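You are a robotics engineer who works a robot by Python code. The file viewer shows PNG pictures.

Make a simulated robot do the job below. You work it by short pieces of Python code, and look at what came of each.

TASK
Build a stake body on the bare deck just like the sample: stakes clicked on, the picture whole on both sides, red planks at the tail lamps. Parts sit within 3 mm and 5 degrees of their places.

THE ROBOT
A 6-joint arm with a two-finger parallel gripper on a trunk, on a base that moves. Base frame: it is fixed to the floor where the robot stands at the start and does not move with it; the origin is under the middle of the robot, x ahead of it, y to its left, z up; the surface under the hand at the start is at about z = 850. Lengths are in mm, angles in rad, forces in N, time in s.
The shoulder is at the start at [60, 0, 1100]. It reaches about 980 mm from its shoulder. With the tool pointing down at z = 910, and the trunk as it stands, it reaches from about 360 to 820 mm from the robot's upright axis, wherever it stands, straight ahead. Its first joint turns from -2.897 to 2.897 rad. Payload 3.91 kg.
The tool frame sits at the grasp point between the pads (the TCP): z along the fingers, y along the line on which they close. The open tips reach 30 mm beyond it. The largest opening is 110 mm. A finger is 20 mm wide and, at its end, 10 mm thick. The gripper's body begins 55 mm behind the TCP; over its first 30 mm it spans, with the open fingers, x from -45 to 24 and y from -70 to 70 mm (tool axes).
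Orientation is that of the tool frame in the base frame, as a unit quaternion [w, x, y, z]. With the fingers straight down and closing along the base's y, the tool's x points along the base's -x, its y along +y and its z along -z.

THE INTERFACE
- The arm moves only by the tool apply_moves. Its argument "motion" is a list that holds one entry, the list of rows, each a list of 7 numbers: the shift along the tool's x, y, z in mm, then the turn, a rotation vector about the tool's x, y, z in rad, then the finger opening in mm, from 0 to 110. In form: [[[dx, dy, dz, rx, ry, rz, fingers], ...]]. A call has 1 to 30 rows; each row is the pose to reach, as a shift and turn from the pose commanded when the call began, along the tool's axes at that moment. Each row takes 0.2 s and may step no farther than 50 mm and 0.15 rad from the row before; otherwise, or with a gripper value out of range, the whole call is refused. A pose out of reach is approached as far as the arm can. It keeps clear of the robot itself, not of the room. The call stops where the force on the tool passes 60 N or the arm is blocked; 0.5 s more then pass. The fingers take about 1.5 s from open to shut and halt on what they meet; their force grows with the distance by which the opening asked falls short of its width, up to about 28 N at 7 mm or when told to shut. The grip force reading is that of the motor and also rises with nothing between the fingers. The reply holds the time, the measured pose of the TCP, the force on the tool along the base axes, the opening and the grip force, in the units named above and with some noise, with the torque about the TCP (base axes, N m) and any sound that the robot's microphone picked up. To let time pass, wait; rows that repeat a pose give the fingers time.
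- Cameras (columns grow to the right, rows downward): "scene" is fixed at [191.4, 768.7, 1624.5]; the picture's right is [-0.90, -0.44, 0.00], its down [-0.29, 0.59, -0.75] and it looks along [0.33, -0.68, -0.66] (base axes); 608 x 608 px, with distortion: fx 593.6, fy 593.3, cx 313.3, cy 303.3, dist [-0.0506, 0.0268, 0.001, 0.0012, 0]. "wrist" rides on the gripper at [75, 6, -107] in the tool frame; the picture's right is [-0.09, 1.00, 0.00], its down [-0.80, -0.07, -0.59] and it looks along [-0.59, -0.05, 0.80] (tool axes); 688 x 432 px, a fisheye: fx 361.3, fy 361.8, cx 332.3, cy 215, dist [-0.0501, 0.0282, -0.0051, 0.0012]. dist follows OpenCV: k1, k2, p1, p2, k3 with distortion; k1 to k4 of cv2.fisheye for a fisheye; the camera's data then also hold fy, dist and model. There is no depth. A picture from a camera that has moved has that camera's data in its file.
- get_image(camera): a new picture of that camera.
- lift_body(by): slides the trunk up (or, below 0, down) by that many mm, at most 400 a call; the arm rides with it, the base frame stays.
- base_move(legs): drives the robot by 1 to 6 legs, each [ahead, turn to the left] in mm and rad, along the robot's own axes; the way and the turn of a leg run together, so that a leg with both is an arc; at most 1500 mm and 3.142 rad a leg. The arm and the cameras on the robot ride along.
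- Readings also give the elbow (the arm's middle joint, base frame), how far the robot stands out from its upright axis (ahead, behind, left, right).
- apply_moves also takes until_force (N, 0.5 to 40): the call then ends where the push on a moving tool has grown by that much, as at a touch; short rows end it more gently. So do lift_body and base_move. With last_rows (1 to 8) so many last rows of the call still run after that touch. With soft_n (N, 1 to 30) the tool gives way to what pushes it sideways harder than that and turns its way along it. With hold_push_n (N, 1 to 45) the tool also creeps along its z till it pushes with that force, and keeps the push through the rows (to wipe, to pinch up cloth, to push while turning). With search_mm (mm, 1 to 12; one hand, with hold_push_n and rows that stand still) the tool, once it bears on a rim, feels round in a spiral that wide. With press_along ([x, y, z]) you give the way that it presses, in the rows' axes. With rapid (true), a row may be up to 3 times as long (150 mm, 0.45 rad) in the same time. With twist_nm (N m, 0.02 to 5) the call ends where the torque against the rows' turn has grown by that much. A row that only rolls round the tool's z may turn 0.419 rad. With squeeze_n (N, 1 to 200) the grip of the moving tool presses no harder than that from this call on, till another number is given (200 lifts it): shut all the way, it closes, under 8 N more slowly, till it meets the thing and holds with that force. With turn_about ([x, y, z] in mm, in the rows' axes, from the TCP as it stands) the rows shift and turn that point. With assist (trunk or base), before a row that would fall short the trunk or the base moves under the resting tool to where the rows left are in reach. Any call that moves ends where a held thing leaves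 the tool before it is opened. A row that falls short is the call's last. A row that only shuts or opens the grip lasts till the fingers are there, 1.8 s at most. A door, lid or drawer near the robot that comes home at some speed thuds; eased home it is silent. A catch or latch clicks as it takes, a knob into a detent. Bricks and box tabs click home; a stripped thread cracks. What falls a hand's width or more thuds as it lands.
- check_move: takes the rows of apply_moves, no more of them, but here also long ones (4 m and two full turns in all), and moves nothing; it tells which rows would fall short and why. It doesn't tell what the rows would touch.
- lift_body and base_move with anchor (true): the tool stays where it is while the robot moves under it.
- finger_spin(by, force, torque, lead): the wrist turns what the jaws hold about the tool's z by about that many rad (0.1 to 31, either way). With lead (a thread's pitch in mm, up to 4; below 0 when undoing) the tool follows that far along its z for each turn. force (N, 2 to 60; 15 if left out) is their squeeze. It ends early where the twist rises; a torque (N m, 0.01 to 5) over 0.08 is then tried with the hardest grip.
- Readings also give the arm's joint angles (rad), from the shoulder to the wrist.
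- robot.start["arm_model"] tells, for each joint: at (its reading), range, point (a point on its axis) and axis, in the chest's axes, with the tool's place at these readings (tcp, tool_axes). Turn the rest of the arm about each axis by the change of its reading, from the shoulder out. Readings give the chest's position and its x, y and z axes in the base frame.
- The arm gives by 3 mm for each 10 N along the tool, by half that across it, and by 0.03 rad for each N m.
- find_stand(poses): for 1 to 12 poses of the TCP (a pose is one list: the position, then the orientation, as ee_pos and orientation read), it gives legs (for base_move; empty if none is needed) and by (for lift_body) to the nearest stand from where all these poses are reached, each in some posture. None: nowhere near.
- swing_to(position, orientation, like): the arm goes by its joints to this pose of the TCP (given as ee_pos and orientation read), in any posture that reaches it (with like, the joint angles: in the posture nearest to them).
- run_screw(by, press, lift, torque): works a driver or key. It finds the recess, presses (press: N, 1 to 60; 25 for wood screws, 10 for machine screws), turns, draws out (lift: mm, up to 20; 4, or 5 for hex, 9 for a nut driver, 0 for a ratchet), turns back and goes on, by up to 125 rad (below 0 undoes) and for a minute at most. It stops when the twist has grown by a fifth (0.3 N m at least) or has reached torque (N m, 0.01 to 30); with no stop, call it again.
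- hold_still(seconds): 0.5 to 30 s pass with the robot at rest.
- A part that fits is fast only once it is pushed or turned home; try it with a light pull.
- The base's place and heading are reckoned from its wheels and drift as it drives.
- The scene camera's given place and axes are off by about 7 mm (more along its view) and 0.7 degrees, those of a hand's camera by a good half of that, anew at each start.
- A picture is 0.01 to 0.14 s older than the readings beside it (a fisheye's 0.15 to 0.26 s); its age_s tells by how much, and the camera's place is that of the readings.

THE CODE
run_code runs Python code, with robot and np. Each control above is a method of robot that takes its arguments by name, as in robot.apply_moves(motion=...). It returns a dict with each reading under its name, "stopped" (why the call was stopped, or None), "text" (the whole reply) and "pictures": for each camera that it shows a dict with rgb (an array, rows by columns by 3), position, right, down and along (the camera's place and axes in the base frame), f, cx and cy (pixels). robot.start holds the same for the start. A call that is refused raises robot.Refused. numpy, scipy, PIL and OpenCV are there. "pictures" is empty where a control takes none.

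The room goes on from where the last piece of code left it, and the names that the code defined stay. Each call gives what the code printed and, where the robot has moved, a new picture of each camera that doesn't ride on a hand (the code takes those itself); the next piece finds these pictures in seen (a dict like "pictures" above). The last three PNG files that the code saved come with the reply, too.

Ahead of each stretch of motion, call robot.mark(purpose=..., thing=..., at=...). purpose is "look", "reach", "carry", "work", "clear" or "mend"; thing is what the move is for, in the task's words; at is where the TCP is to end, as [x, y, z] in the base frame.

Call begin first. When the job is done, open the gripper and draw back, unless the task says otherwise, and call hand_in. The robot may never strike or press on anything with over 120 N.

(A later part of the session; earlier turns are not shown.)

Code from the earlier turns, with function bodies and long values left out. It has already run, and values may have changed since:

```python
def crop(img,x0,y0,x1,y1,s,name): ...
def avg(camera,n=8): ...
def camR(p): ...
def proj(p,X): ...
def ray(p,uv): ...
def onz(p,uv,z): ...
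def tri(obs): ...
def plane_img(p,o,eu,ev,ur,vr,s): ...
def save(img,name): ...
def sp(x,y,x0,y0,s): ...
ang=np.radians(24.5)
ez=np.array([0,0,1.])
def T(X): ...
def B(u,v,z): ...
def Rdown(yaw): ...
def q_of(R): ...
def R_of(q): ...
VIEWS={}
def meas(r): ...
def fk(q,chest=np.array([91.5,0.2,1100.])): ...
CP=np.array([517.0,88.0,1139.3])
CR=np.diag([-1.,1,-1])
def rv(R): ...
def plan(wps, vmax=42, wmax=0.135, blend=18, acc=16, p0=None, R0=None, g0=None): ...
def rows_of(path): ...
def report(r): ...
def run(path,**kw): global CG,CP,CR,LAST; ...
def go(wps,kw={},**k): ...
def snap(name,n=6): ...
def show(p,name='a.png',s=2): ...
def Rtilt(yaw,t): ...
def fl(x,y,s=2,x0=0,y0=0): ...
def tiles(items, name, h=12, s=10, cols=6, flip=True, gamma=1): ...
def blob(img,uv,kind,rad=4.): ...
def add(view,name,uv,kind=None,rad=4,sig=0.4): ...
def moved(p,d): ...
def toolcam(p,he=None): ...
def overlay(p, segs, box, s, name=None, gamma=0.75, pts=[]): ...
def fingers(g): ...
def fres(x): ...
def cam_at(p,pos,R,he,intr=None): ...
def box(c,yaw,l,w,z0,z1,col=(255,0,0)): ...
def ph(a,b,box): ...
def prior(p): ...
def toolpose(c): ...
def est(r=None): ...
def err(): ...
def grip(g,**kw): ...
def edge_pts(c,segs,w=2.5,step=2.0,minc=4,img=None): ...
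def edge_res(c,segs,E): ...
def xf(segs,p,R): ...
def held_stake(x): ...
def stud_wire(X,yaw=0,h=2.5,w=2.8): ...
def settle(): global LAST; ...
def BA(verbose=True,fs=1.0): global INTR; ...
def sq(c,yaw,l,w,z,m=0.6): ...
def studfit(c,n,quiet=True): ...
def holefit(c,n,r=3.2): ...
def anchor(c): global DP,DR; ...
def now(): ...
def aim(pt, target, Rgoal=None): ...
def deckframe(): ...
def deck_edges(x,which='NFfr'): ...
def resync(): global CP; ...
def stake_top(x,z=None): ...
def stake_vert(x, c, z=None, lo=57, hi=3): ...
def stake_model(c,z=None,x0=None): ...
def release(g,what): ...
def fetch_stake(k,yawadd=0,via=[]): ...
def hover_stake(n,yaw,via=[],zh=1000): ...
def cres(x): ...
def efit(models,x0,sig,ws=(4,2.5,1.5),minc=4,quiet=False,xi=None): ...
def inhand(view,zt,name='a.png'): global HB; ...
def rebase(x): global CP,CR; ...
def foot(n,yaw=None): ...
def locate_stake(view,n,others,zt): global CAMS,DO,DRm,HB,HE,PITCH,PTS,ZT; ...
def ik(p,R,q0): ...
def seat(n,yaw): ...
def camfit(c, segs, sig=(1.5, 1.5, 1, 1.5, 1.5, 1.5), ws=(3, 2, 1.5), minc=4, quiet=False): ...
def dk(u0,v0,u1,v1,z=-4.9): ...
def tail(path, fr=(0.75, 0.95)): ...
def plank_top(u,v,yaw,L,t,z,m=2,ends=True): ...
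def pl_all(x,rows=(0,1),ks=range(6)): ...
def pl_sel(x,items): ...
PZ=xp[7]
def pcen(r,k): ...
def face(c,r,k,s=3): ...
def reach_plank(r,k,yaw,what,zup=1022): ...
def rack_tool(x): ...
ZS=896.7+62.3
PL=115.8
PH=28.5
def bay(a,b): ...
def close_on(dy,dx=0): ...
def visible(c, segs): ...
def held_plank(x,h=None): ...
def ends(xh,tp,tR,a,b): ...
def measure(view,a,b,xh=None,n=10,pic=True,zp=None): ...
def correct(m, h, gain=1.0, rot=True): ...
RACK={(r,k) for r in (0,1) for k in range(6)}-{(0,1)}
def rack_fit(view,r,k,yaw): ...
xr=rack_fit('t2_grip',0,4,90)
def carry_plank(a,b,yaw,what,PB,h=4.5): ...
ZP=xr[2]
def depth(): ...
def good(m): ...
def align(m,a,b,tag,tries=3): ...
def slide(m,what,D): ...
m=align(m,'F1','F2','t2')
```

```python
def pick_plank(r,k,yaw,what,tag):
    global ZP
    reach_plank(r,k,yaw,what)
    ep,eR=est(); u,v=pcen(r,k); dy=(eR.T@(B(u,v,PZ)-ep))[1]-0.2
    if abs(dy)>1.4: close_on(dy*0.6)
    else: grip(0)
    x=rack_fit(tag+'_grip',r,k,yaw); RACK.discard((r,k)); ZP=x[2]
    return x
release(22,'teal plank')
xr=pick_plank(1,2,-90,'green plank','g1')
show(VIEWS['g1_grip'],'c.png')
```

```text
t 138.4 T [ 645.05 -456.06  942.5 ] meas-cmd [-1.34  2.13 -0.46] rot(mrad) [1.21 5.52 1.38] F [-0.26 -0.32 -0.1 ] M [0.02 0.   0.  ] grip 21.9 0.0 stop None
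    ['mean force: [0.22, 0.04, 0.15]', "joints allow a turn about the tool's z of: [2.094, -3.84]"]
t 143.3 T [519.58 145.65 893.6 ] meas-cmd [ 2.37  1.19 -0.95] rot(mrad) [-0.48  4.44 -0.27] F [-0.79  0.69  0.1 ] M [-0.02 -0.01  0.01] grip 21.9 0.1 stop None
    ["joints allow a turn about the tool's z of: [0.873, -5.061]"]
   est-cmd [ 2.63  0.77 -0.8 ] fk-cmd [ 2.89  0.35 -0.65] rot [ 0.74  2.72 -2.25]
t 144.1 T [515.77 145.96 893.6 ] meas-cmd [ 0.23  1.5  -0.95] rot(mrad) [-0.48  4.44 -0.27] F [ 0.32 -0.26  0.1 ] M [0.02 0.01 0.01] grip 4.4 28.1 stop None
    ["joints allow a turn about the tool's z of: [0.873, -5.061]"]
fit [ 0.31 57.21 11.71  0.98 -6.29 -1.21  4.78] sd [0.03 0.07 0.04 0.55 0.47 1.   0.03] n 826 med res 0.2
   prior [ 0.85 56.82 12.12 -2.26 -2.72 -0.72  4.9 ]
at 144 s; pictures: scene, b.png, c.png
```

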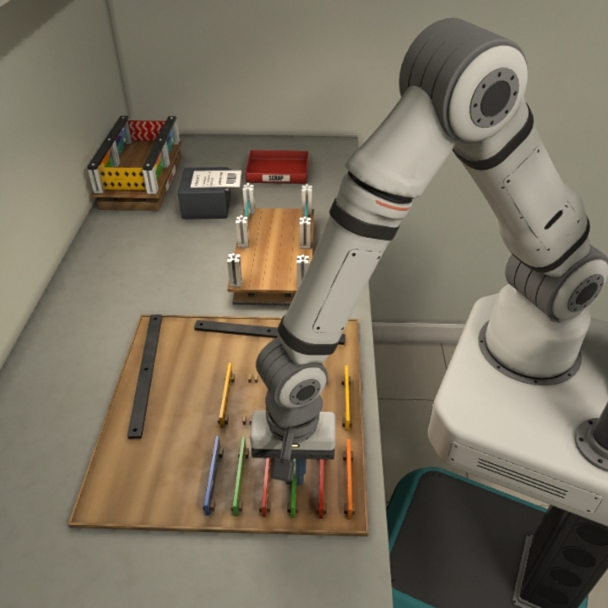

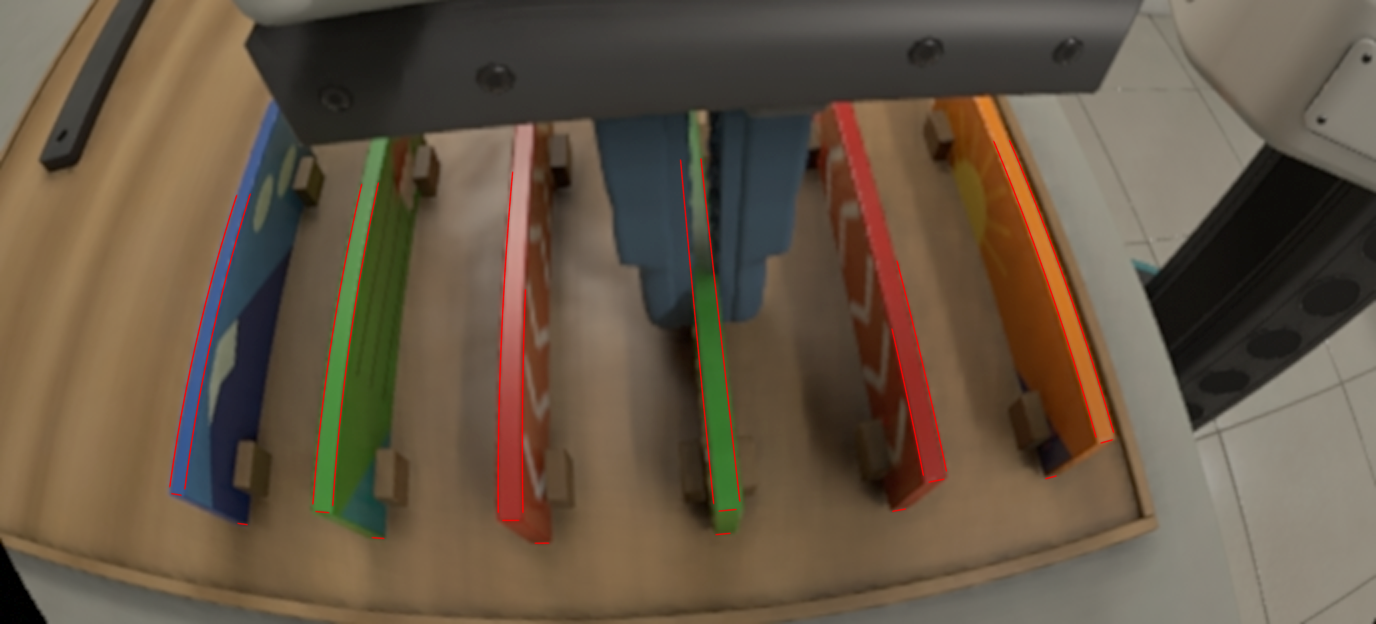

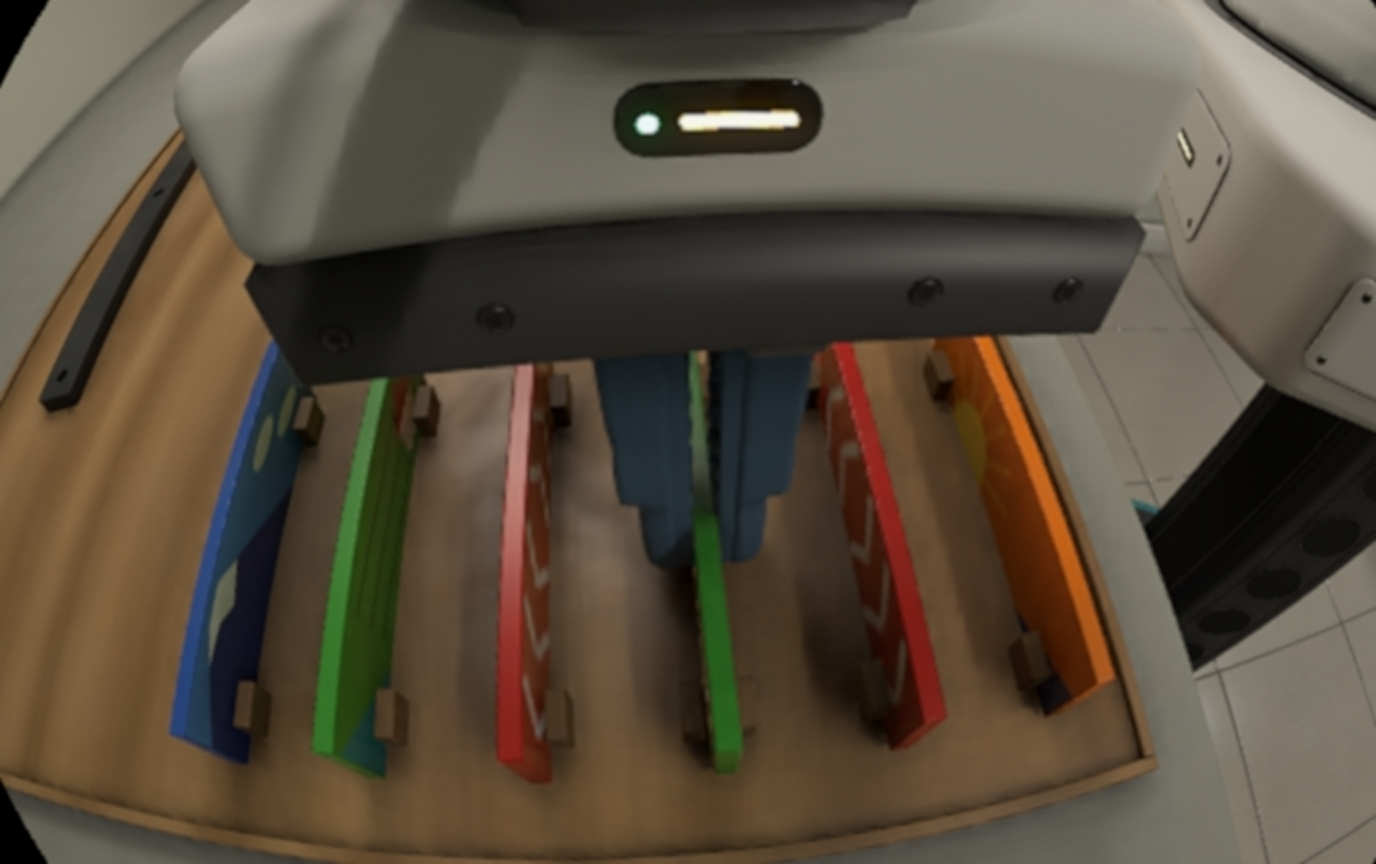

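```python
carry_plank('N0','N1',-90,'green plank to the near front bay',np.array([xr[1]-PL/2,0.15,ZP+PH]),h=4)
m=measure('g1_hov','N0','N1')
```

```text
t 147.9 T [ 516.4  -325.78 1001.  ] meas-cmd [-0.82  0.68 -2.21] rot(mrad) [1.21 5.52 1.38] F [ 0.18 -0.08  0.2 ] M [ 0.    0.03 -0.02] grip 4.4 27.8 stop None
    ["joints allow a turn about the tool's z of: [1.92, -3.84]"]
t 148.4 T [ 516.66 -325.68 1001.  ] meas-cmd [-0.56  0.77 -2.21] rot(mrad) [-0.47  4.44  1.38] F [-0.63  0.07 -0.8 ] M [-0.   -0.01  0.03] grip 4.4 27.6 stop None
    ['mean force: [0.04, -0.54, -0.28]']
   est-cmd [-0.86  0.44 -1.76] fk-cmd [-1.15  0.11 -1.31] rot [ 0.06  3.1  -0.6 ]
fit [-0.55  0.61 -0.61 -0.04  0.88 -0.44] sd [0.09 0.08 0.21 1.2  1.33 0.62] n 141 med res 0.16
fit [ 0.15 57.14 11.62 -1.73 -0.57  5.13] sd [0.08 0.12 0.3  1.99 3.69 0.05] n 106 med res 0.25
   near end [ 1.22 -0.68  1.83]  far end [ 1.22 -0.56  1.81]
at 148 s; pictures: scene, a.png
```

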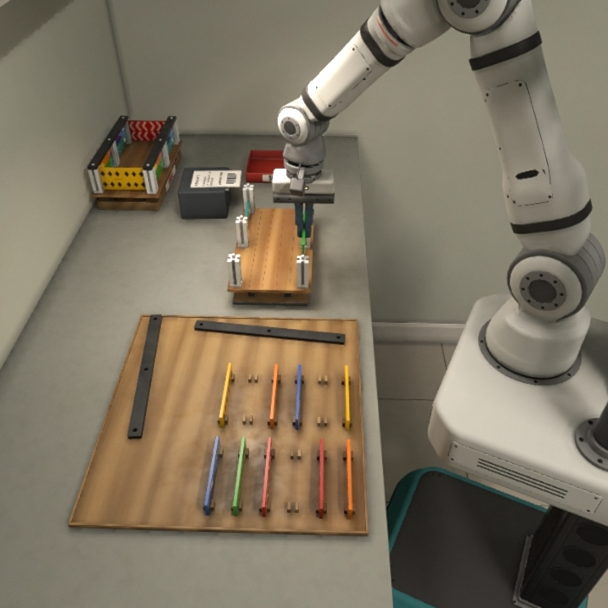

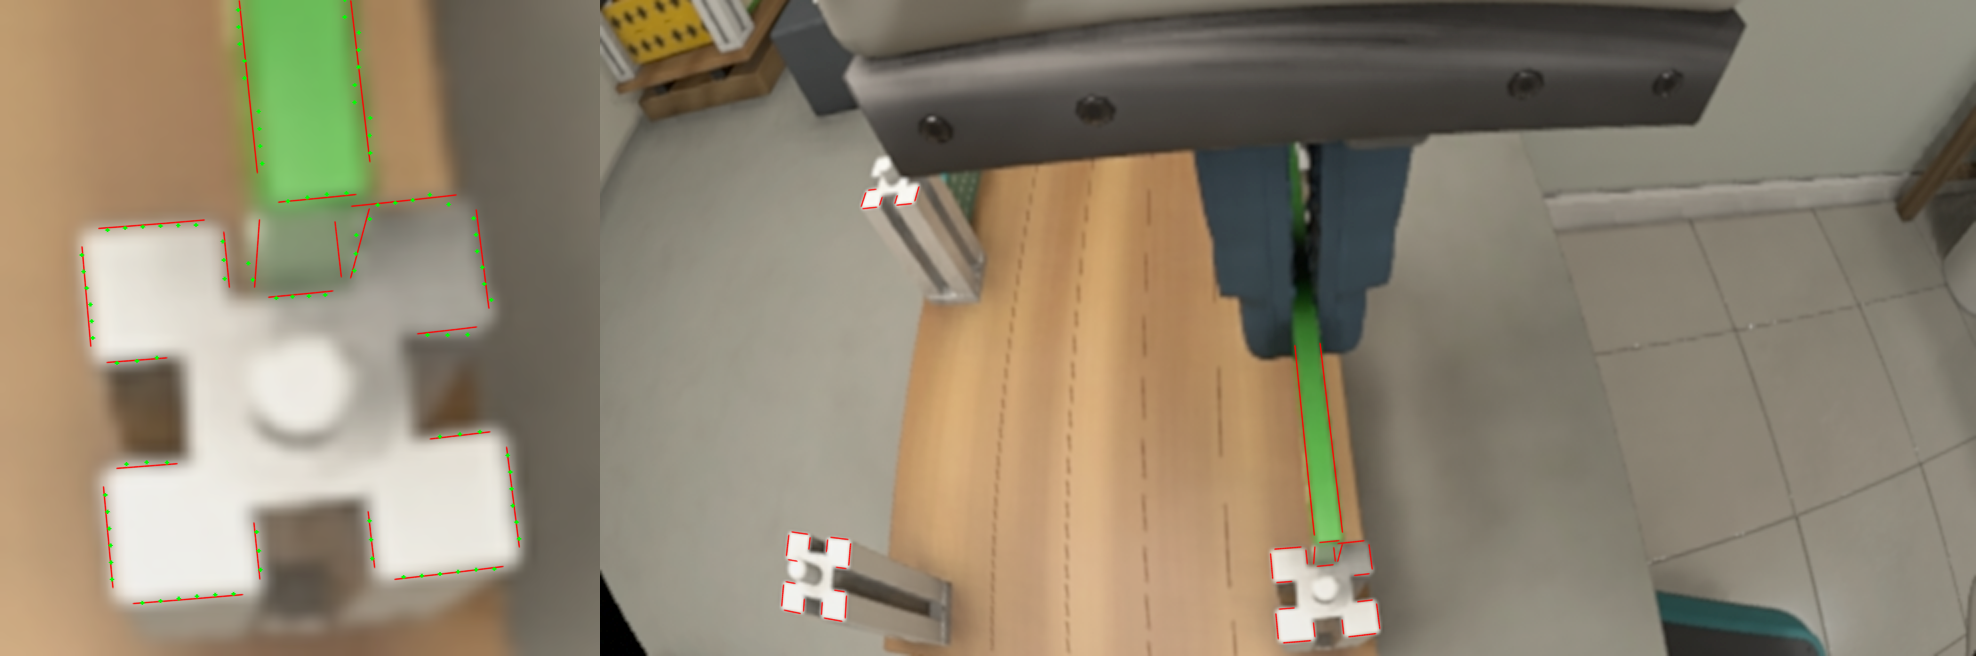

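```python
def slide(m,what,D,gain=0.7):
    h=max(m['dn'][2],0); e=h+D
    Z0,R=correct(m,m['dn'][2],gain=gain,rot=abs(m['dn'][1]-m['df'][1])>0.4)
    robot.mark(purpose='work',thing='slide the %s down its grooves'%what,at=(Z0-ez*e).tolist())
    ds=[max(h-1.2,0)*0.7,h+0.2,h+1.6,h+3.5,h+7]
    while ds[-1]+5<e-4: ds.append(ds[-1]+5)
    ds+=[e-3,e-1,e+0.5,e+2,e+3.5,e+5,e+6.5,e+8]
    r=run([(Z0-ez*d,R,0) for d in ds],until_force=4)
    if r['stopped']: resync()
    print('   depth',depth()); return depth()
d=slide(m,'green plank',58)
```

```text
t 152.9 T [ 518.13 -326.79  942.8 ] meas-cmd [0.48 0.52 7.42] rot(mrad) [2.29 3.84 1.38] F [0.26 0.32 0.3 ] M [-0.    0.02  0.  ] grip 4.4 27.7 stop stopped in row 20: the force on the tool changed by as much as was asked; the commanded pose now lies on the row's line, as far along as the tool got
    ["joints allow a turn about the tool's z of: [1.92, -3.84]", "stopped in row 20: the force on the tool changed by as much as was asked; the commanded pose now lies on the row's line, as far along as the tool got"]
   depth -56.160593063791794
at 153 s; pictures: scene
```

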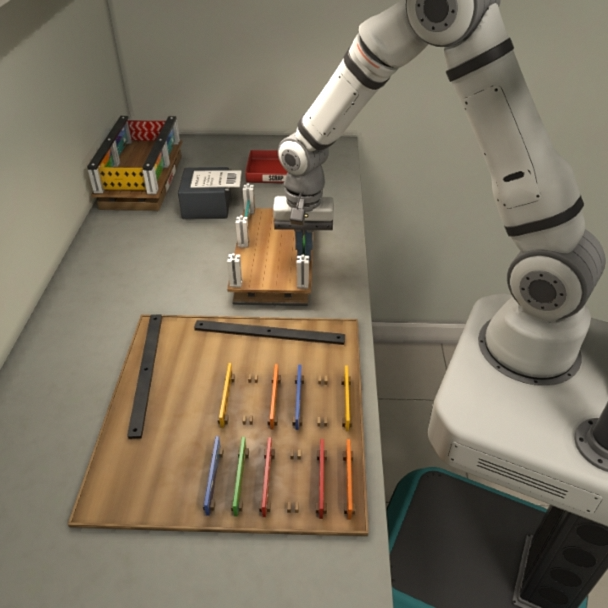

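```python
release(22,'green plank')
xr=pick_plank(1,4,-90,'green plank','g2')
carry_plank('F0','F1',90,'green plank to the far front bay',np.array([xr[1]-PL/2,0.15,ZP+PH]),h=4)
m=measure('g2_hov','F0','F1')
```

```text
t 153.6 T [ 518.23 -326.83  942.5 ] meas-cmd [ 0.58  0.48 -0.54] rot(mrad) [1.21 5.52 1.38] F [-1.48  0.13 -0.3 ] M [-0.01 -0.05  0.01] grip 21.9 0.1 stop None
    ['mean force: [-0.1, 0.1, 0.54]', "joints allow a turn about the tool's z of: [1.92, -3.84]"]
t 157.6 T [596.22 143.58 893.1 ] meas-cmd [-1.1  -0.57 -1.45] rot(mrad) [-0.48  4.44 -0.27] F [ 0.09 -0.04 -0.2 ] M [-0.02 -0.   -0.01] grip 21.9 0.1 stop None
    ["joints allow a turn about the tool's z of: [0.873, -4.887]"]
   est-cmd [-1.68 -0.54 -1.75] fk-cmd [-2.26 -0.51 -2.05] rot [ 0.19  3.18 -0.76]
t 158.8 T [596.86 144.5  893.  ] meas-cmd [-1.37  0.35 -1.55] rot(mrad) [-0.48  4.44 -0.27] F [-0.77  0.24 -1.1 ] M [-0.05  0.    0.03] grip 4.0 27.8 stop None
    ["joints allow a turn about the tool's z of: [0.873, -4.887]"]
fit [ 0.13 57.08 10.36  0.74 -4.98  1.17  4.87] sd [0.03 0.07 0.08 0.7  0.55 1.18 0.03] n 636 med res 0.22
   prior [ 0.36 57.51 11.34 -0.76 -2.5  -0.5   4.9 ]
t 164.8 T [ 649.9  -328.71 1000.8 ] meas-cmd [ 2.51 -0.3  -1.06] rot(mrad) [ 1.21  5.53 -4.15] F [ 0.09 -0.04 -0.2 ] M [-0.01  0.    0.02] grip 4.0 27.7 stop None
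    ["joints allow a turn about the tool's z of: [5.061, -0.873]"]
t 165.3 T [ 649.96 -329.06 1000.4 ] meas-cmd [ 2.56 -0.66 -1.46] rot(mrad) [ 1.21  5.53 -4.15] F [ 0.48  0.33 -0.1 ] M [ 0.01 -0.   -0.01] grip 4.0 27.9 stop None
    ['mean force: [-0.03, 0.08, -0.44]']
   est-cmd [ 1.76 -0.7  -1.51] fk-cmd [ 0.95 -0.74 -1.57] rot [ 1.1   5.46 -2.61]
fit [-0.19  0.18 -0.86  0.32 -0.74 -1.23] sd [0.08 0.08 0.21 1.19 1.33 0.64] n 141 med res 0.14
fit [ 0.11 56.75 10.29  0.21  1.95  5.12] sd [0.08 0.13 0.3  2.23 3.68 0.06] n 96 med res 0.31
   near end [ 0.45 -1.42  2.02]  far end [ 0.45 -1.88  2.19]
at 165 s; pictures: scene, b.png, a.png
```

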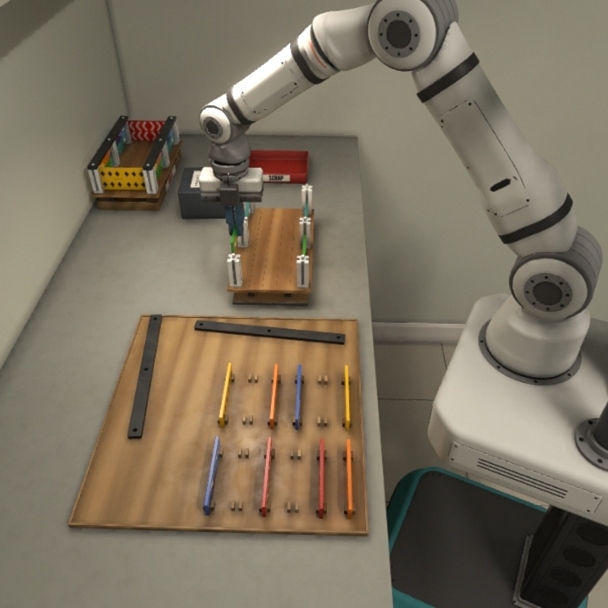

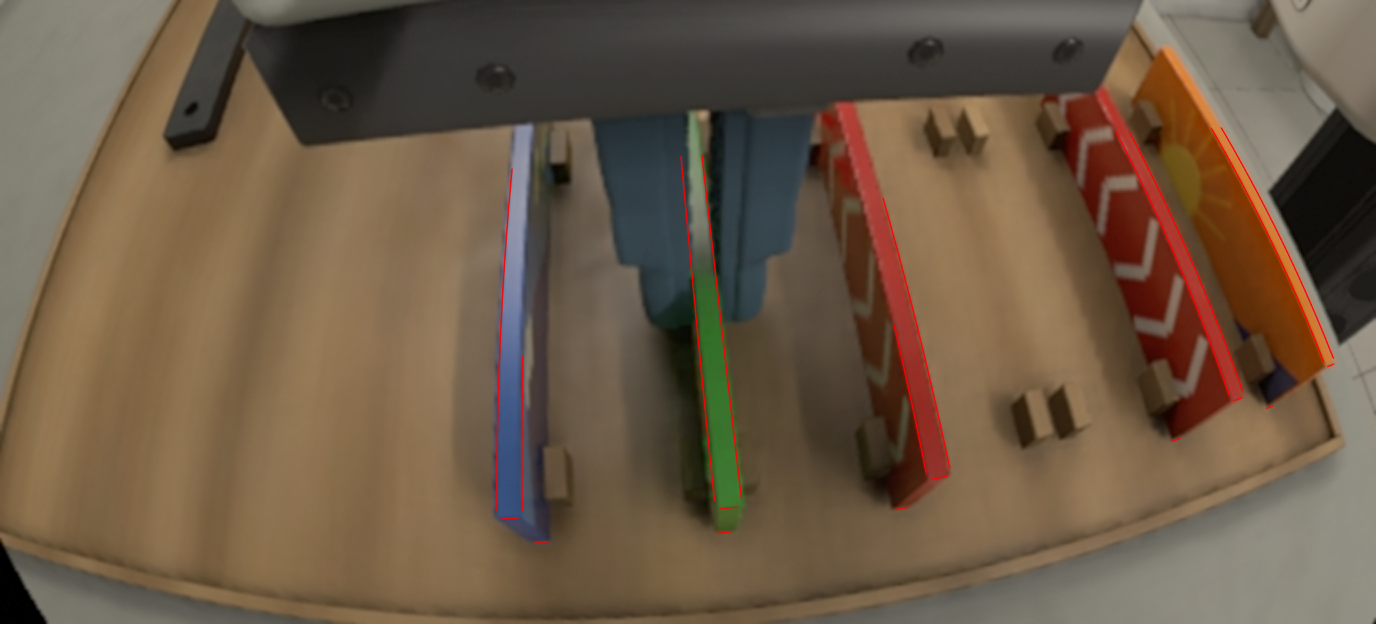

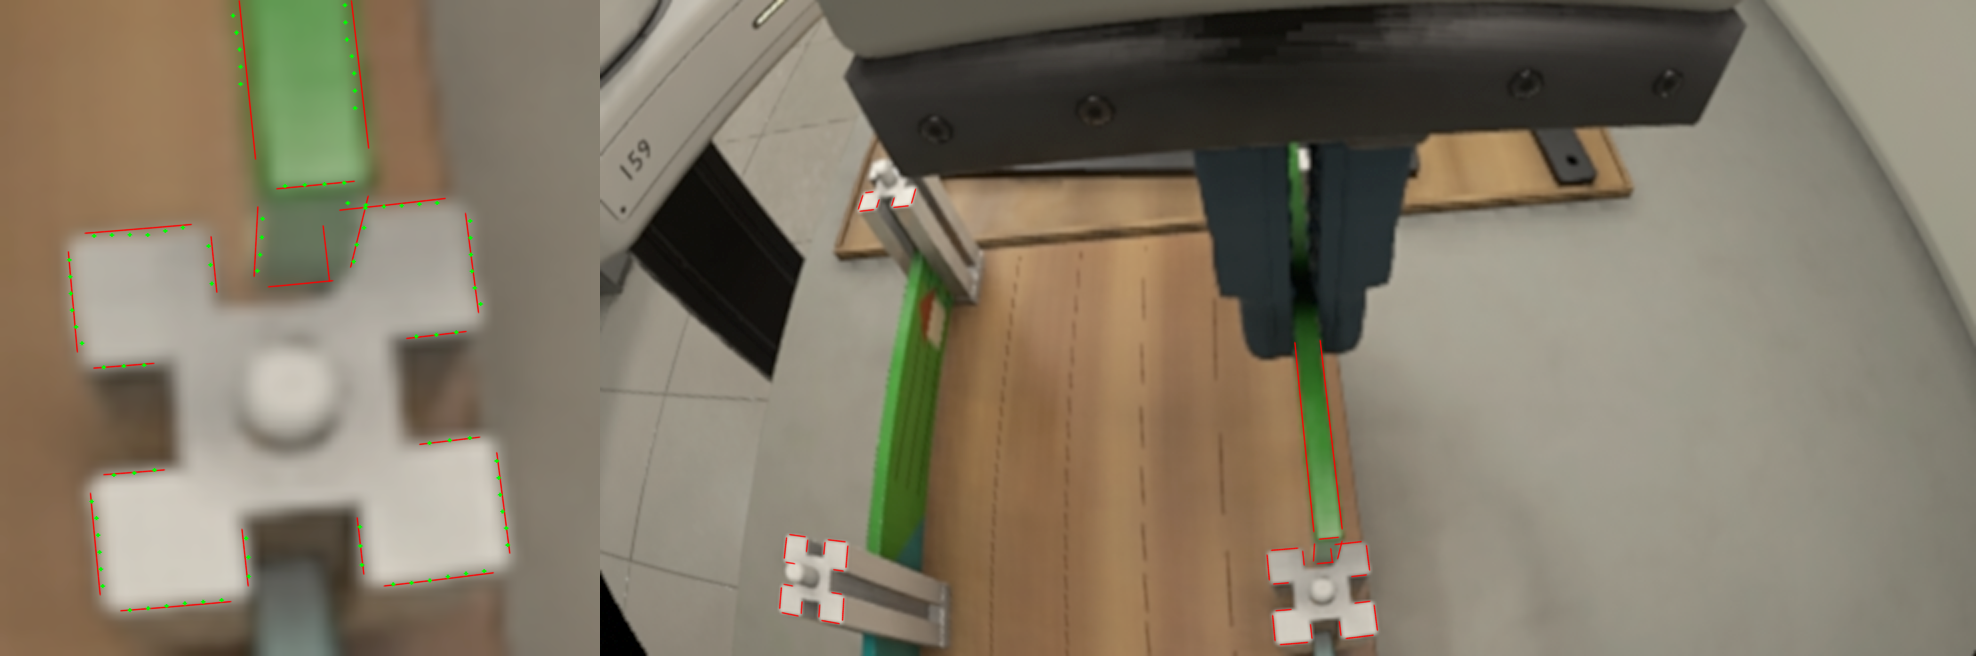

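```python
m['dn'][1]-=0.1; m['df'][1]+=0.1
d=slide(m,'green plank',56.5,gain=0.8)
```

```text
t 168.1 T [ 646.6  -328.96  972.9 ] meas-cmd [ 0.53 -0.92 37.65] rot(mrad) [ 0.6   2.76 -1.39] F [-0.33  0.48  0.  ] M [ 0.   -0.02  0.04] grip 4.0 28.0 stop stopped in row 11: the force on the tool changed by as much as was asked; the commanded pose now lies on the row's line, as far along as the tool got
    ["joints allow a turn about the tool's z of: [5.061, -0.873]", "stopped in row 11: the force on the tool changed by as much as was asked; the commanded pose now lies on the row's line, as far along as the tool got"]
   depth -25.954229214479938
at 168 s; pictures: scene
```

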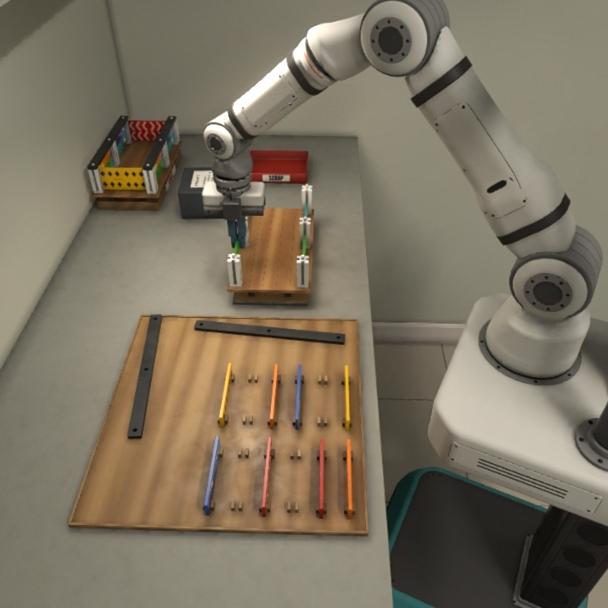

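```python
m2=measure('g2_mid','F0','F1',m['xh']); show(VIEWS['g2_mid'],'b.png')
```

```text
fit [-0.03  0.73 -0.97  0.76 -2.05 -0.18] sd [0.06 0.05 0.2  1.38 1.35 0.64] n 153 med res 0.23
fit [ 0.06 56.88 10.25  1.71  0.38  5.08] sd [0.08 0.13 0.3  2.21 3.94 0.06] n 96 med res 0.3
   near end [ -0.58   0.56 -26.95]  far end [ -0.58   0.36 -26.74]
at 168 s; pictures: a.png, b.png
```

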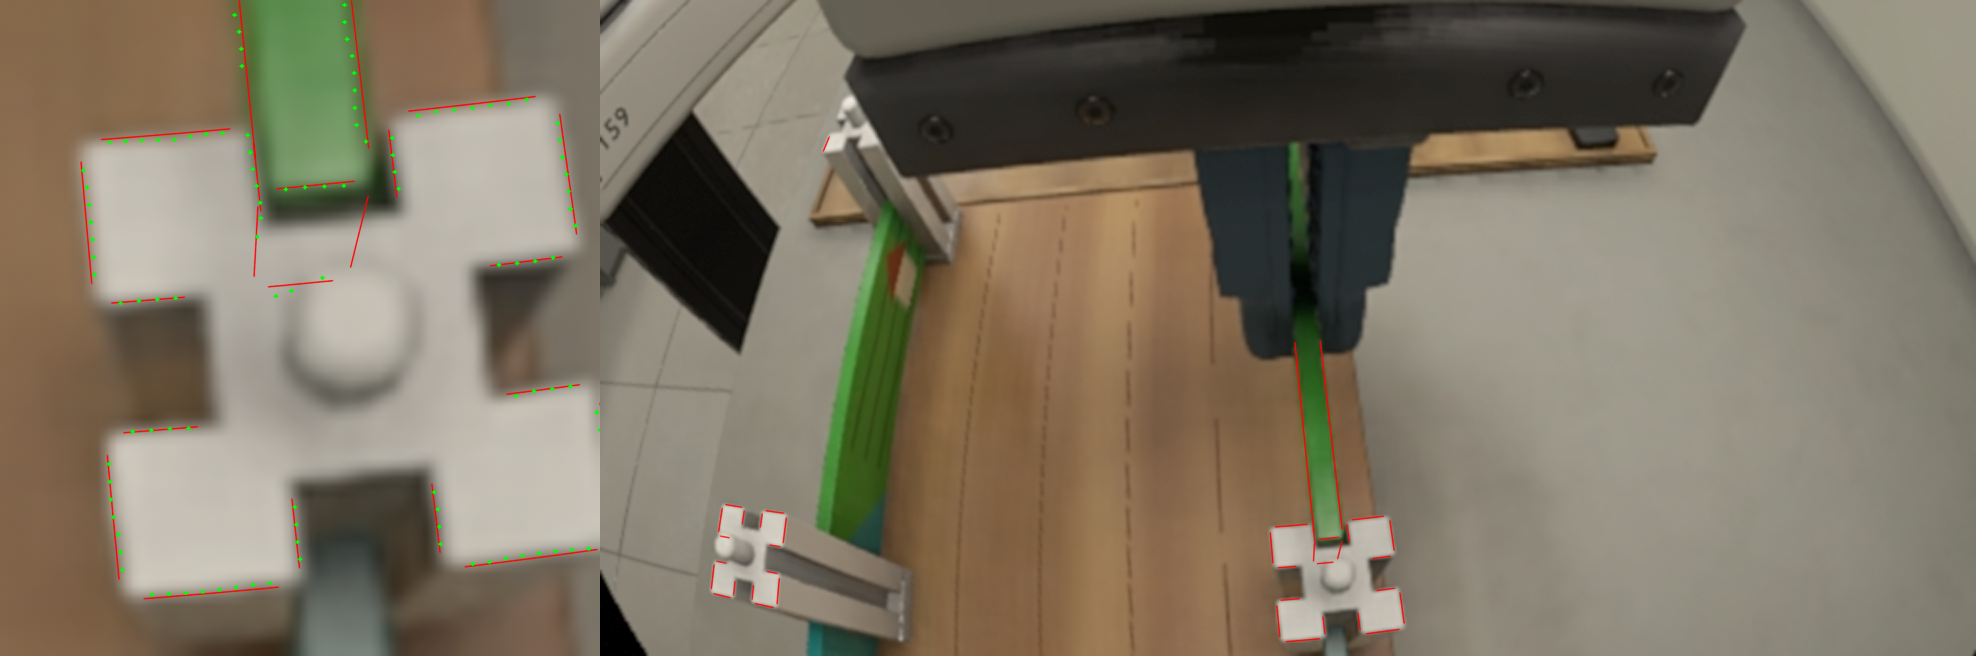

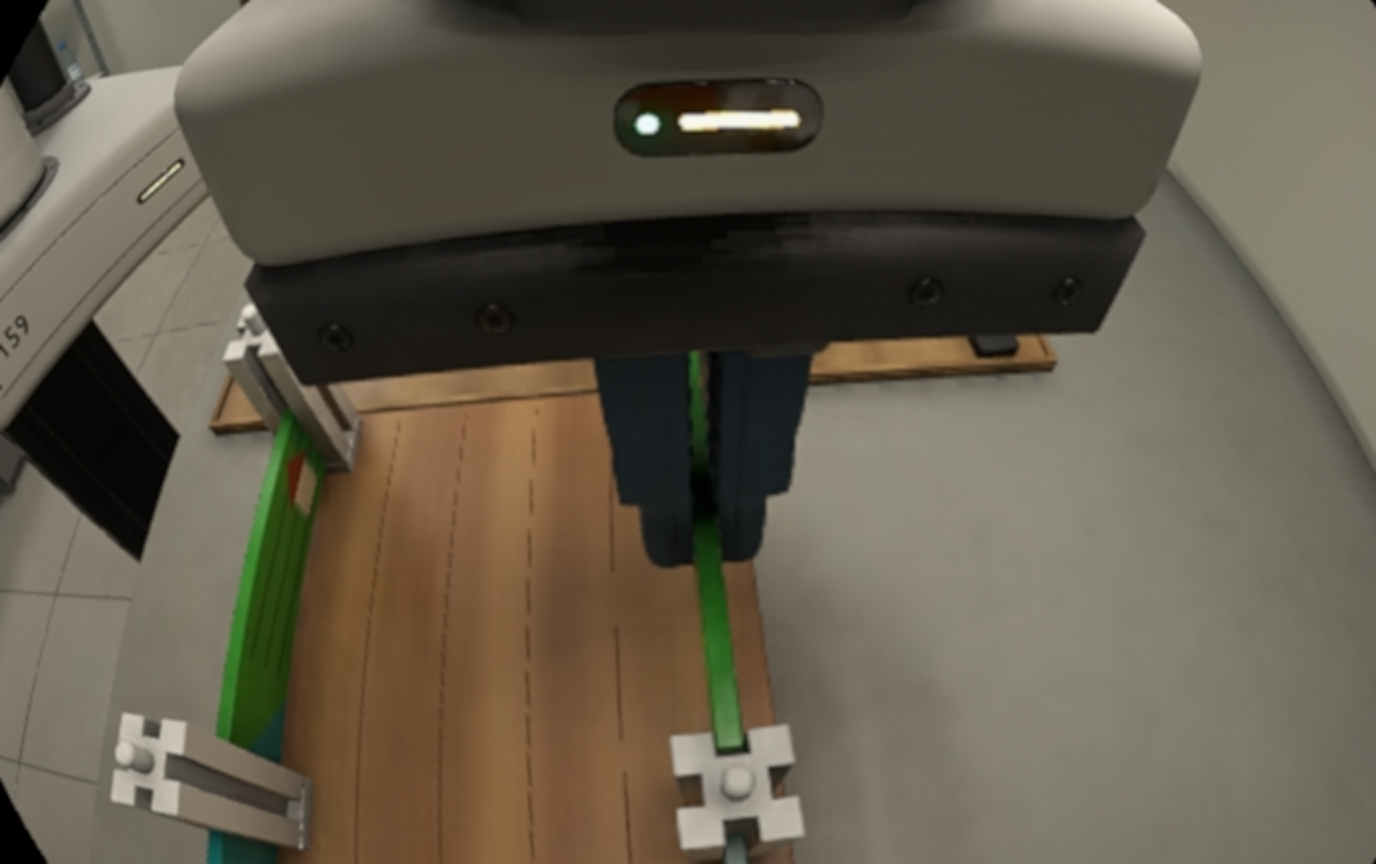

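```python
def nominal(m,a,b):
    xh=m['xh']; PB=np.array([xh[1]-PL/2,0.12,ZP+PH]); return bay(a,b)-CR@PB
N=nominal(m,'F0','F1'); print(T(N-CP))
Z0=np.array([N[0],N[1],CP[2]]); e=56.5-26.9
ds=[2,6,11,16,21,e-4,e-1.5,e+0.5,e+2,e+3.5,e+5,e+6.5,e+8]
r=run([(Z0-ez*d,CR,0) for d in ds],until_force=4.5)
if r['stopped']: resync()
print(depth())
def slide(m,a,b,what,D,gain=0.75):
    h=max(m['dn'][2],0); e=h+D
    Z0,R=correct(m,m['dn'][2],gain=gain,rot=abs(m['dn'][1]-m['df'][1])>0.5)
    N=nominal(m,a,b); N[2]=Z0[2]
    robot.mark(purpose='work',thing='slide the %s down its grooves'%what,at=(N-ez*e).tolist())
    ds=[max(h-1.2,0)*0.7,h+0.2,h+1.6,h+3.5,h+7]
    while ds[-1]+5<e-4: ds.append(ds[-1]+5)
    ds+=[e-3,e-1,e+0.5,e+2,e+3.5,e+5,e+6.5,e+8]
    path=[(Z0+(N-Z0)*np.clip((d-h-5)/10,0,1)-ez*d,R,0) for d in ds]
    r=run(path,until_force=4.5)
    if r['stopped']:
        import re
        global CP
        z=est()[0][2]; zs=[p[0][2] for p in path]
        i=int(np.argmin(np.abs(np.array(zs)-z))); CP=np.array([path[i][0][0],path[i][0][1],z])
    print('   depth',depth()); return depth()
```

```text
[ 1.29 -0.69 25.95]
t 170.8 T [ 645.64 -329.62  940.6 ] meas-cmd [-1.73 -0.89  6.3 ] rot(mrad) [-1.08  1.68 -1.39] F [-0.94 -0.12  0.8 ] M [-0.01  0.02 -0.02] grip 4.0 28.2 stop stopped in row 11: the force on the tool changed by as much as was asked; the commanded pose now lies on the row's line, as far along as the tool got
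    ["joints allow a turn about the tool's z of: [5.061, -0.873]", "stopped in row 11: the force on the tool changed by as much as was asked; the commanded pose now lies on the row's line, as far along as the tool got"]
-56.78706500863393
at 171 s; pictures: scene
```

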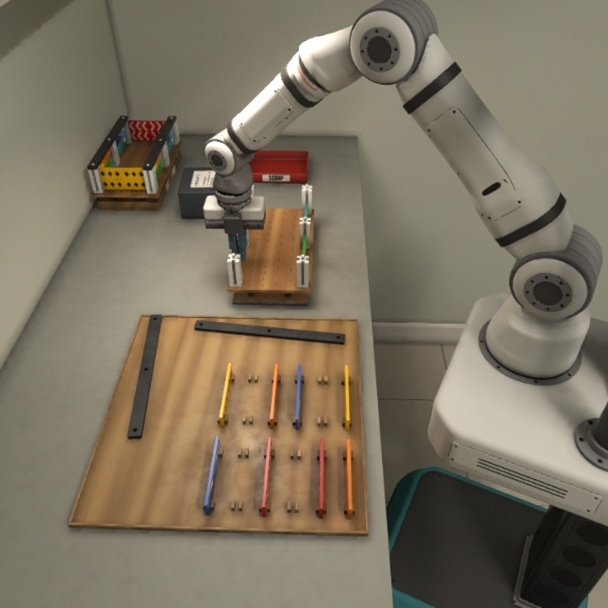

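```python
release(22,'green plank')
xr=pick_plank(1,5,90,'blue plank','b1')
carry_plank('F1','F2',90,'blue plank to the far rear bay',np.array([xr[1]-PL/2,0.15,ZP+PH]),h=4.5)
m=measure('b1_hov','F1','F2')
```

```text
t 171.6 T [ 645.86 -329.61  940.3 ] meas-cmd [-1.5  -0.88 -0.77] rot(mrad) [-1.08  1.68 -1.39] F [-0.7  -0.56 -0.5 ] M [ 0.01  0.02 -0.02] grip 21.8 0.1 stop None
    ['mean force: [0.06, -0.12, 0.38]', "joints allow a turn about the tool's z of: [5.061, -0.873]"]
t 175.7 T [637.73 144.22 892.4 ] meas-cmd [ 0.35  0.23 -2.15] rot(mrad) [-1.08  1.68 -3.03] F [-0.52 -0.42 -0.2 ] M [-0.   -0.03  0.  ] grip 21.8 0.0 stop None
    ["joints allow a turn about the tool's z of: [4.189, -1.745]"]
   est-cmd [ 0.2   0.51 -2.15] fk-cmd [ 0.04  0.79 -2.15] rot [-0.18  2.36 -3.45]
t 176.5 T [636.6  144.41 893.4 ] meas-cmd [-0.77  0.41 -1.15] rot(mrad) [ 0.6   2.76 -3.03] F [-0.45 -0.02  0.3 ] M [-0.02 -0.01 -0.01] grip 3.8 27.7 stop None
    ['mean force: [-0.18, 0.43, -0.09]', "joints allow a turn about the tool's z of: [4.189, -1.745]"]
fit [ 0.02 59.13  9.87 -0.96 -0.67 -0.31  4.86] sd [0.03 0.1  0.13 0.78 0.86 1.31 0.04] n 472 med res 0.21
   prior [-0.42 58.49 10.82 -3.45  1.94  0.52  4.9 ]
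t 180.8 T [ 647.59 -455.79  998.9 ] meas-cmd [ 0.61  0.44 -2.97] rot(mrad) [-1.08  1.68 -1.39] F [-0.45 -0.02 -0.6 ] M [-0.04 -0.01  0.01] grip 3.8 28.1 stop None
    ["joints allow a turn about the tool's z of: [5.236, -0.698]"]
t 181.3 T [ 647.64 -455.7   999.  ] meas-cmd [ 0.65  0.53 -2.87] rot(mrad) [ 0.6   2.76 -1.39] F [ 0.7   0.56 -0.2 ] M [ 0.04  0.   -0.03] grip 3.8 27.8 stop None
    ['mean force: [-0.19, 0.1, -0.21]']
   est-cmd [ 0.22  0.7  -2.47] fk-cmd [-0.22  0.86 -2.07] rot [-0.26  2.25 -0.58]
fit [-0.13  0.73 -1.03  0.02 -0.55 -0.1 ] sd [0.1  0.09 0.21 1.18 1.34 0.7 ] n 122 med res 0.18
fit [ 0.08 58.65  9.88 -2.4   0.81  4.97] sd [0.08 0.12 0.3  1.94 3.84 0.05] n 109 med res 0.2
   near end [-1.54 -0.73  1.46]  far end [-1.54 -0.6   1.47]
at 181 s; pictures: scene, b.png, a.png
```

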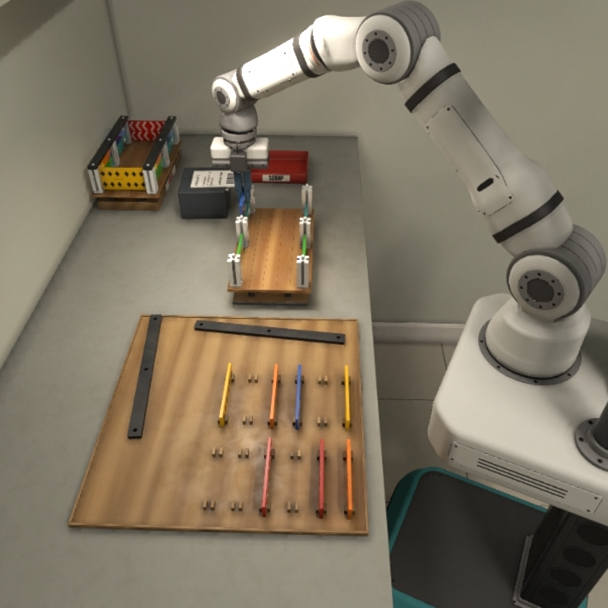

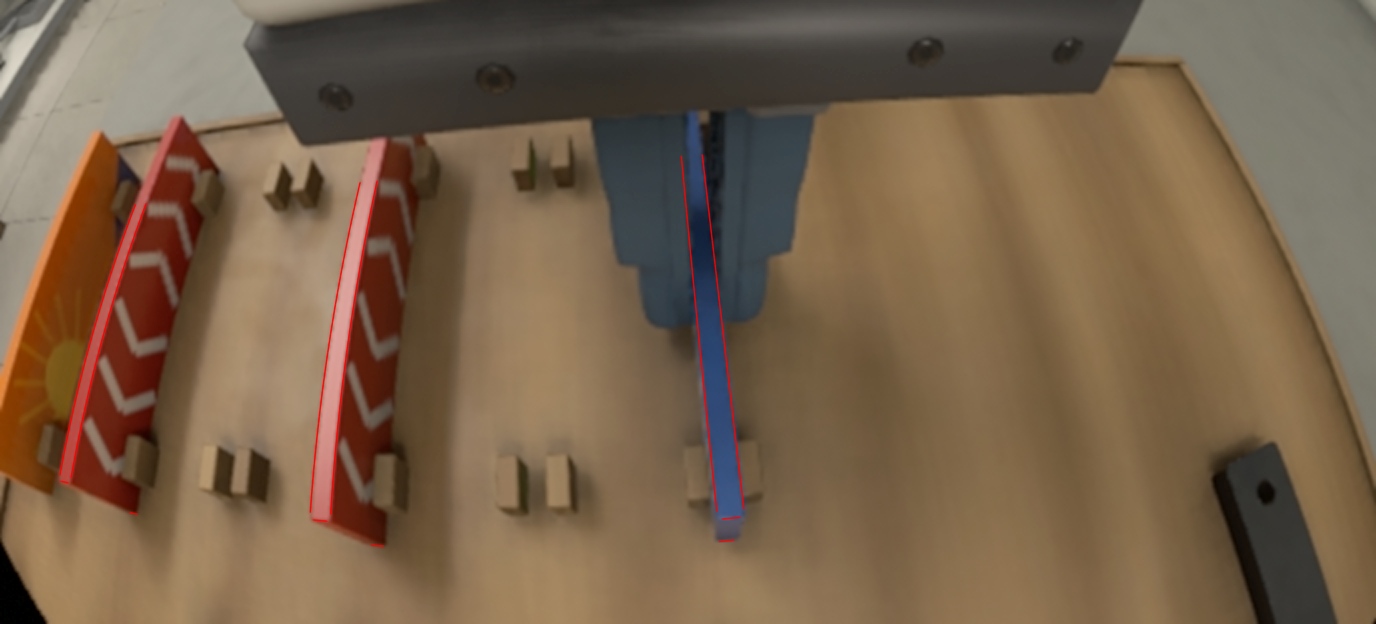

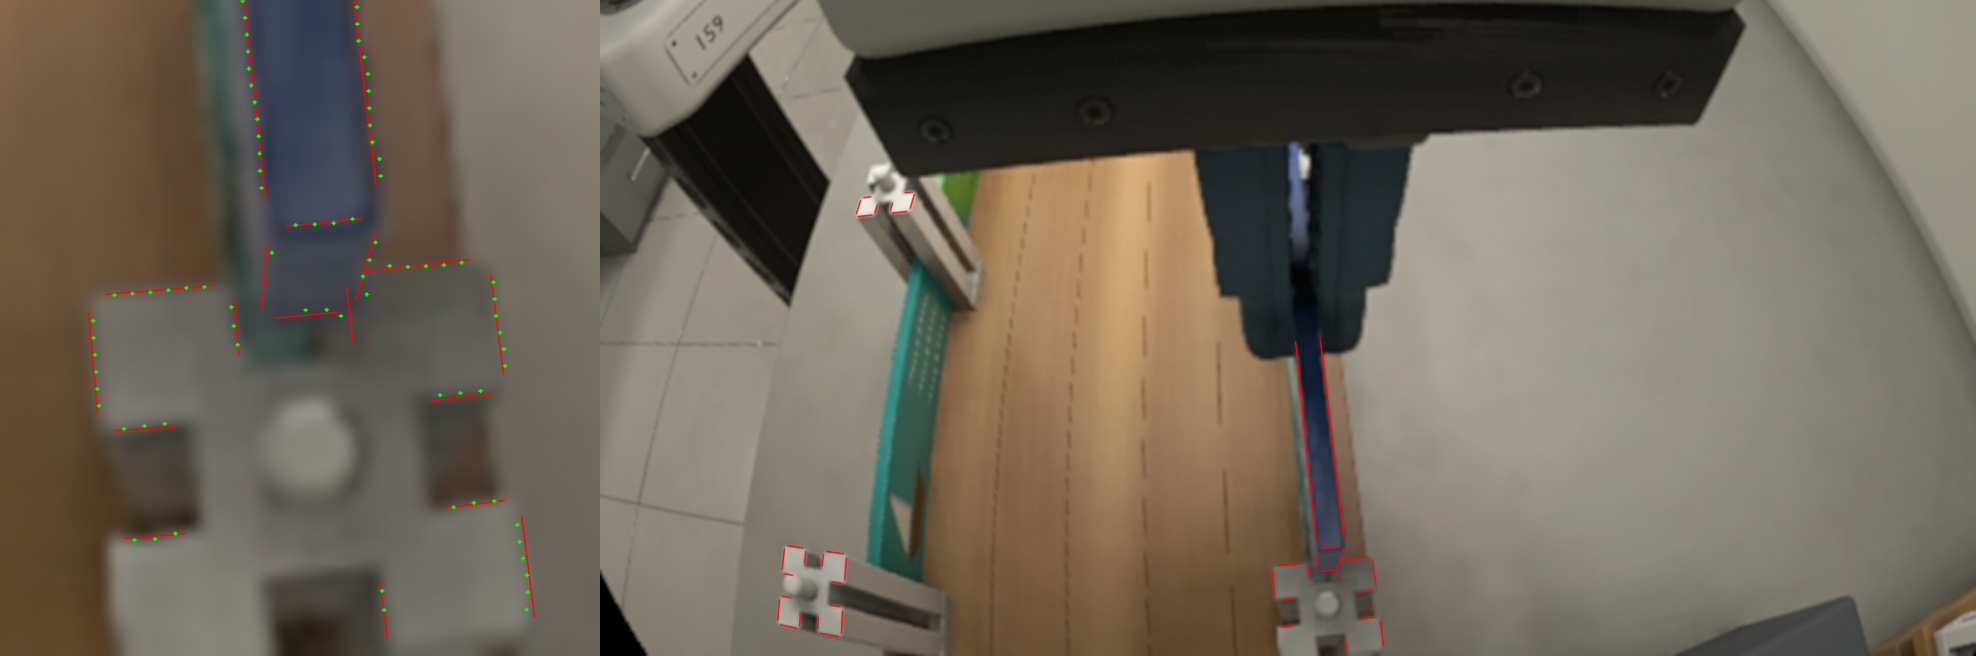

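```python
d=slide(m,'F1','F2','blue plank',28.3,gain=0.8)
```

```text
t 184.8 T [ 646.43 -456.91  968.6 ] meas-cmd [-0.52 -0.19  4.49] rot(mrad) [ 0.6   2.76 -1.39] F [ 0.33 -0.48  1.  ] M [ 0.03 -0.    0.03] grip 3.8 28.0 stop stopped in row 15: the force on the tool changed by as much as was asked; the commanded pose now lies on the row's line, as far along as the tool got
    ["joints allow a turn about the tool's z of: [5.236, -0.698]", "stopped in row 15: the force on the tool changed by as much as was asked; the commanded pose now lies on the row's line, as far along as the tool got"]
   depth -29.044929020640893
at 185 s; pictures: scene
```

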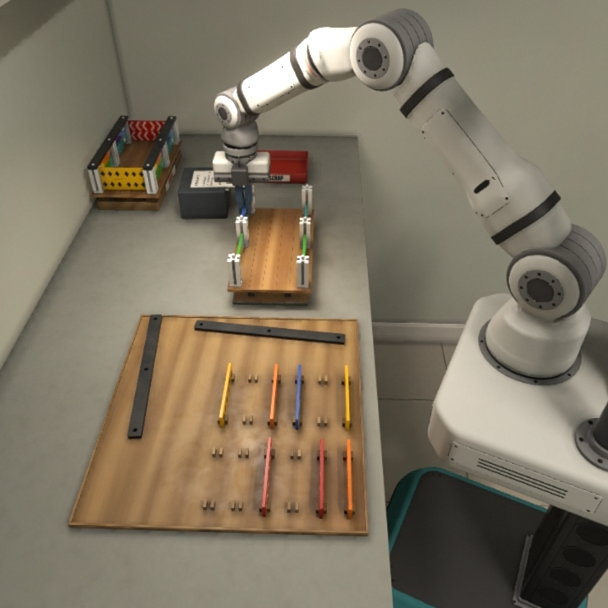

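```python
snap('b1_in')
release(22,'blue plank')
xr=pick_plank(0,2,90,'blue plank','b2')
carry_plank('N1','N2',-90,'blue plank to the near rear bay',np.array([xr[1]-PL/2,0.15,ZP+PH]),h=5)
m=measure('b2_hov','N1','N2')
```

```text
t 185.6 T [ 645.39 -456.77  967.4 ] meas-cmd [-1.56 -0.05 -0.93] rot(mrad) [ 0.6   2.76 -1.39] F [ 0.16 -0.62  0.6 ] M [-0.03  0.    0.01] grip 22.0 0.0 stop None
    ['mean force: [-0.03, 0.29, 0.61]', "joints allow a turn about the tool's z of: [5.236, -0.698]"]
t 189.7 T [516.27  -8.23 894.  ] meas-cmd [-0.95 -0.87 -0.55] rot(mrad) [ 0.6   2.76 -3.03] F [ 0.18 -0.08  0.2 ] M [-0.02 -0.    0.  ] grip 22.0 0.1 stop None
    ["joints allow a turn about the tool's z of: [4.363, -1.571]"]
   est-cmd [-1.   -0.44 -0.14] fk-cmd [-1.06 -0.    0.27] rot [ 0.47  1.74 -3.65]
t 190.4 T [516.58  -8.27 893.7 ] meas-cmd [-0.63 -0.91 -0.85] rot(mrad) [-1.08  1.68 -3.03] F [ 0.97  0.44 -0.3 ] M [ 0.01 -0.03  0.03] grip 3.7 28.0 stop None
    ['mean force: [0.24, 0.48, 0.01]', "joints allow a turn about the tool's z of: [4.363, -1.571]"]
fit [-0.42 58.31 11.3  -1.82  1.96 -0.76  4.75] sd [0.03 0.07 0.04 0.64 0.49 1.12 0.03] n 542 med res 0.14
   prior [-0.86 57.44 12.11 -3.65  1.47  0.05  4.9 ]
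t 196.3 T [ 518.2  -456.39 1004.  ] meas-cmd [1.41 1.06 0.2 ] rot(mrad) [2.29 3.84 0.29] F [ 0.78 -0.46 -0.5 ] M [ 0.01  0.04 -0.04] grip 3.7 28.0 stop None
    ["joints allow a turn about the tool's z of: [2.094, -3.665]"]
t 196.8 T [ 518.2  -456.39 1004.2 ] meas-cmd [1.41 1.06 0.4 ] rot(mrad) [3.37 2.16 0.29] F [-0.51 -0.65 -1.3 ] M [-0.01 -0.   -0.01] grip 3.7 28.1 stop None
    ['mean force: [-0.14, 0.08, 0.11]']
   est-cmd [0.79 0.34 0.56] fk-cmd [ 0.18 -0.38  0.72] rot [0.78 2.03 0.49]
fit [ 0.12  0.63 -1.22 -0.06  0.82 -0.18] sd [0.09 0.08 0.2  1.22 1.34 0.65] n 140 med res 0.16
fit [ 0.05 58.62 11.3  -0.73 -0.51  4.94] sd [0.08 0.15 0.3  1.83 3.71 0.05] n 108 med res 0.2
   near end [0.96 0.94 4.35]  far end [0.96 1.05 4.27]
at 197 s; pictures: scene, b.png, a.png
```

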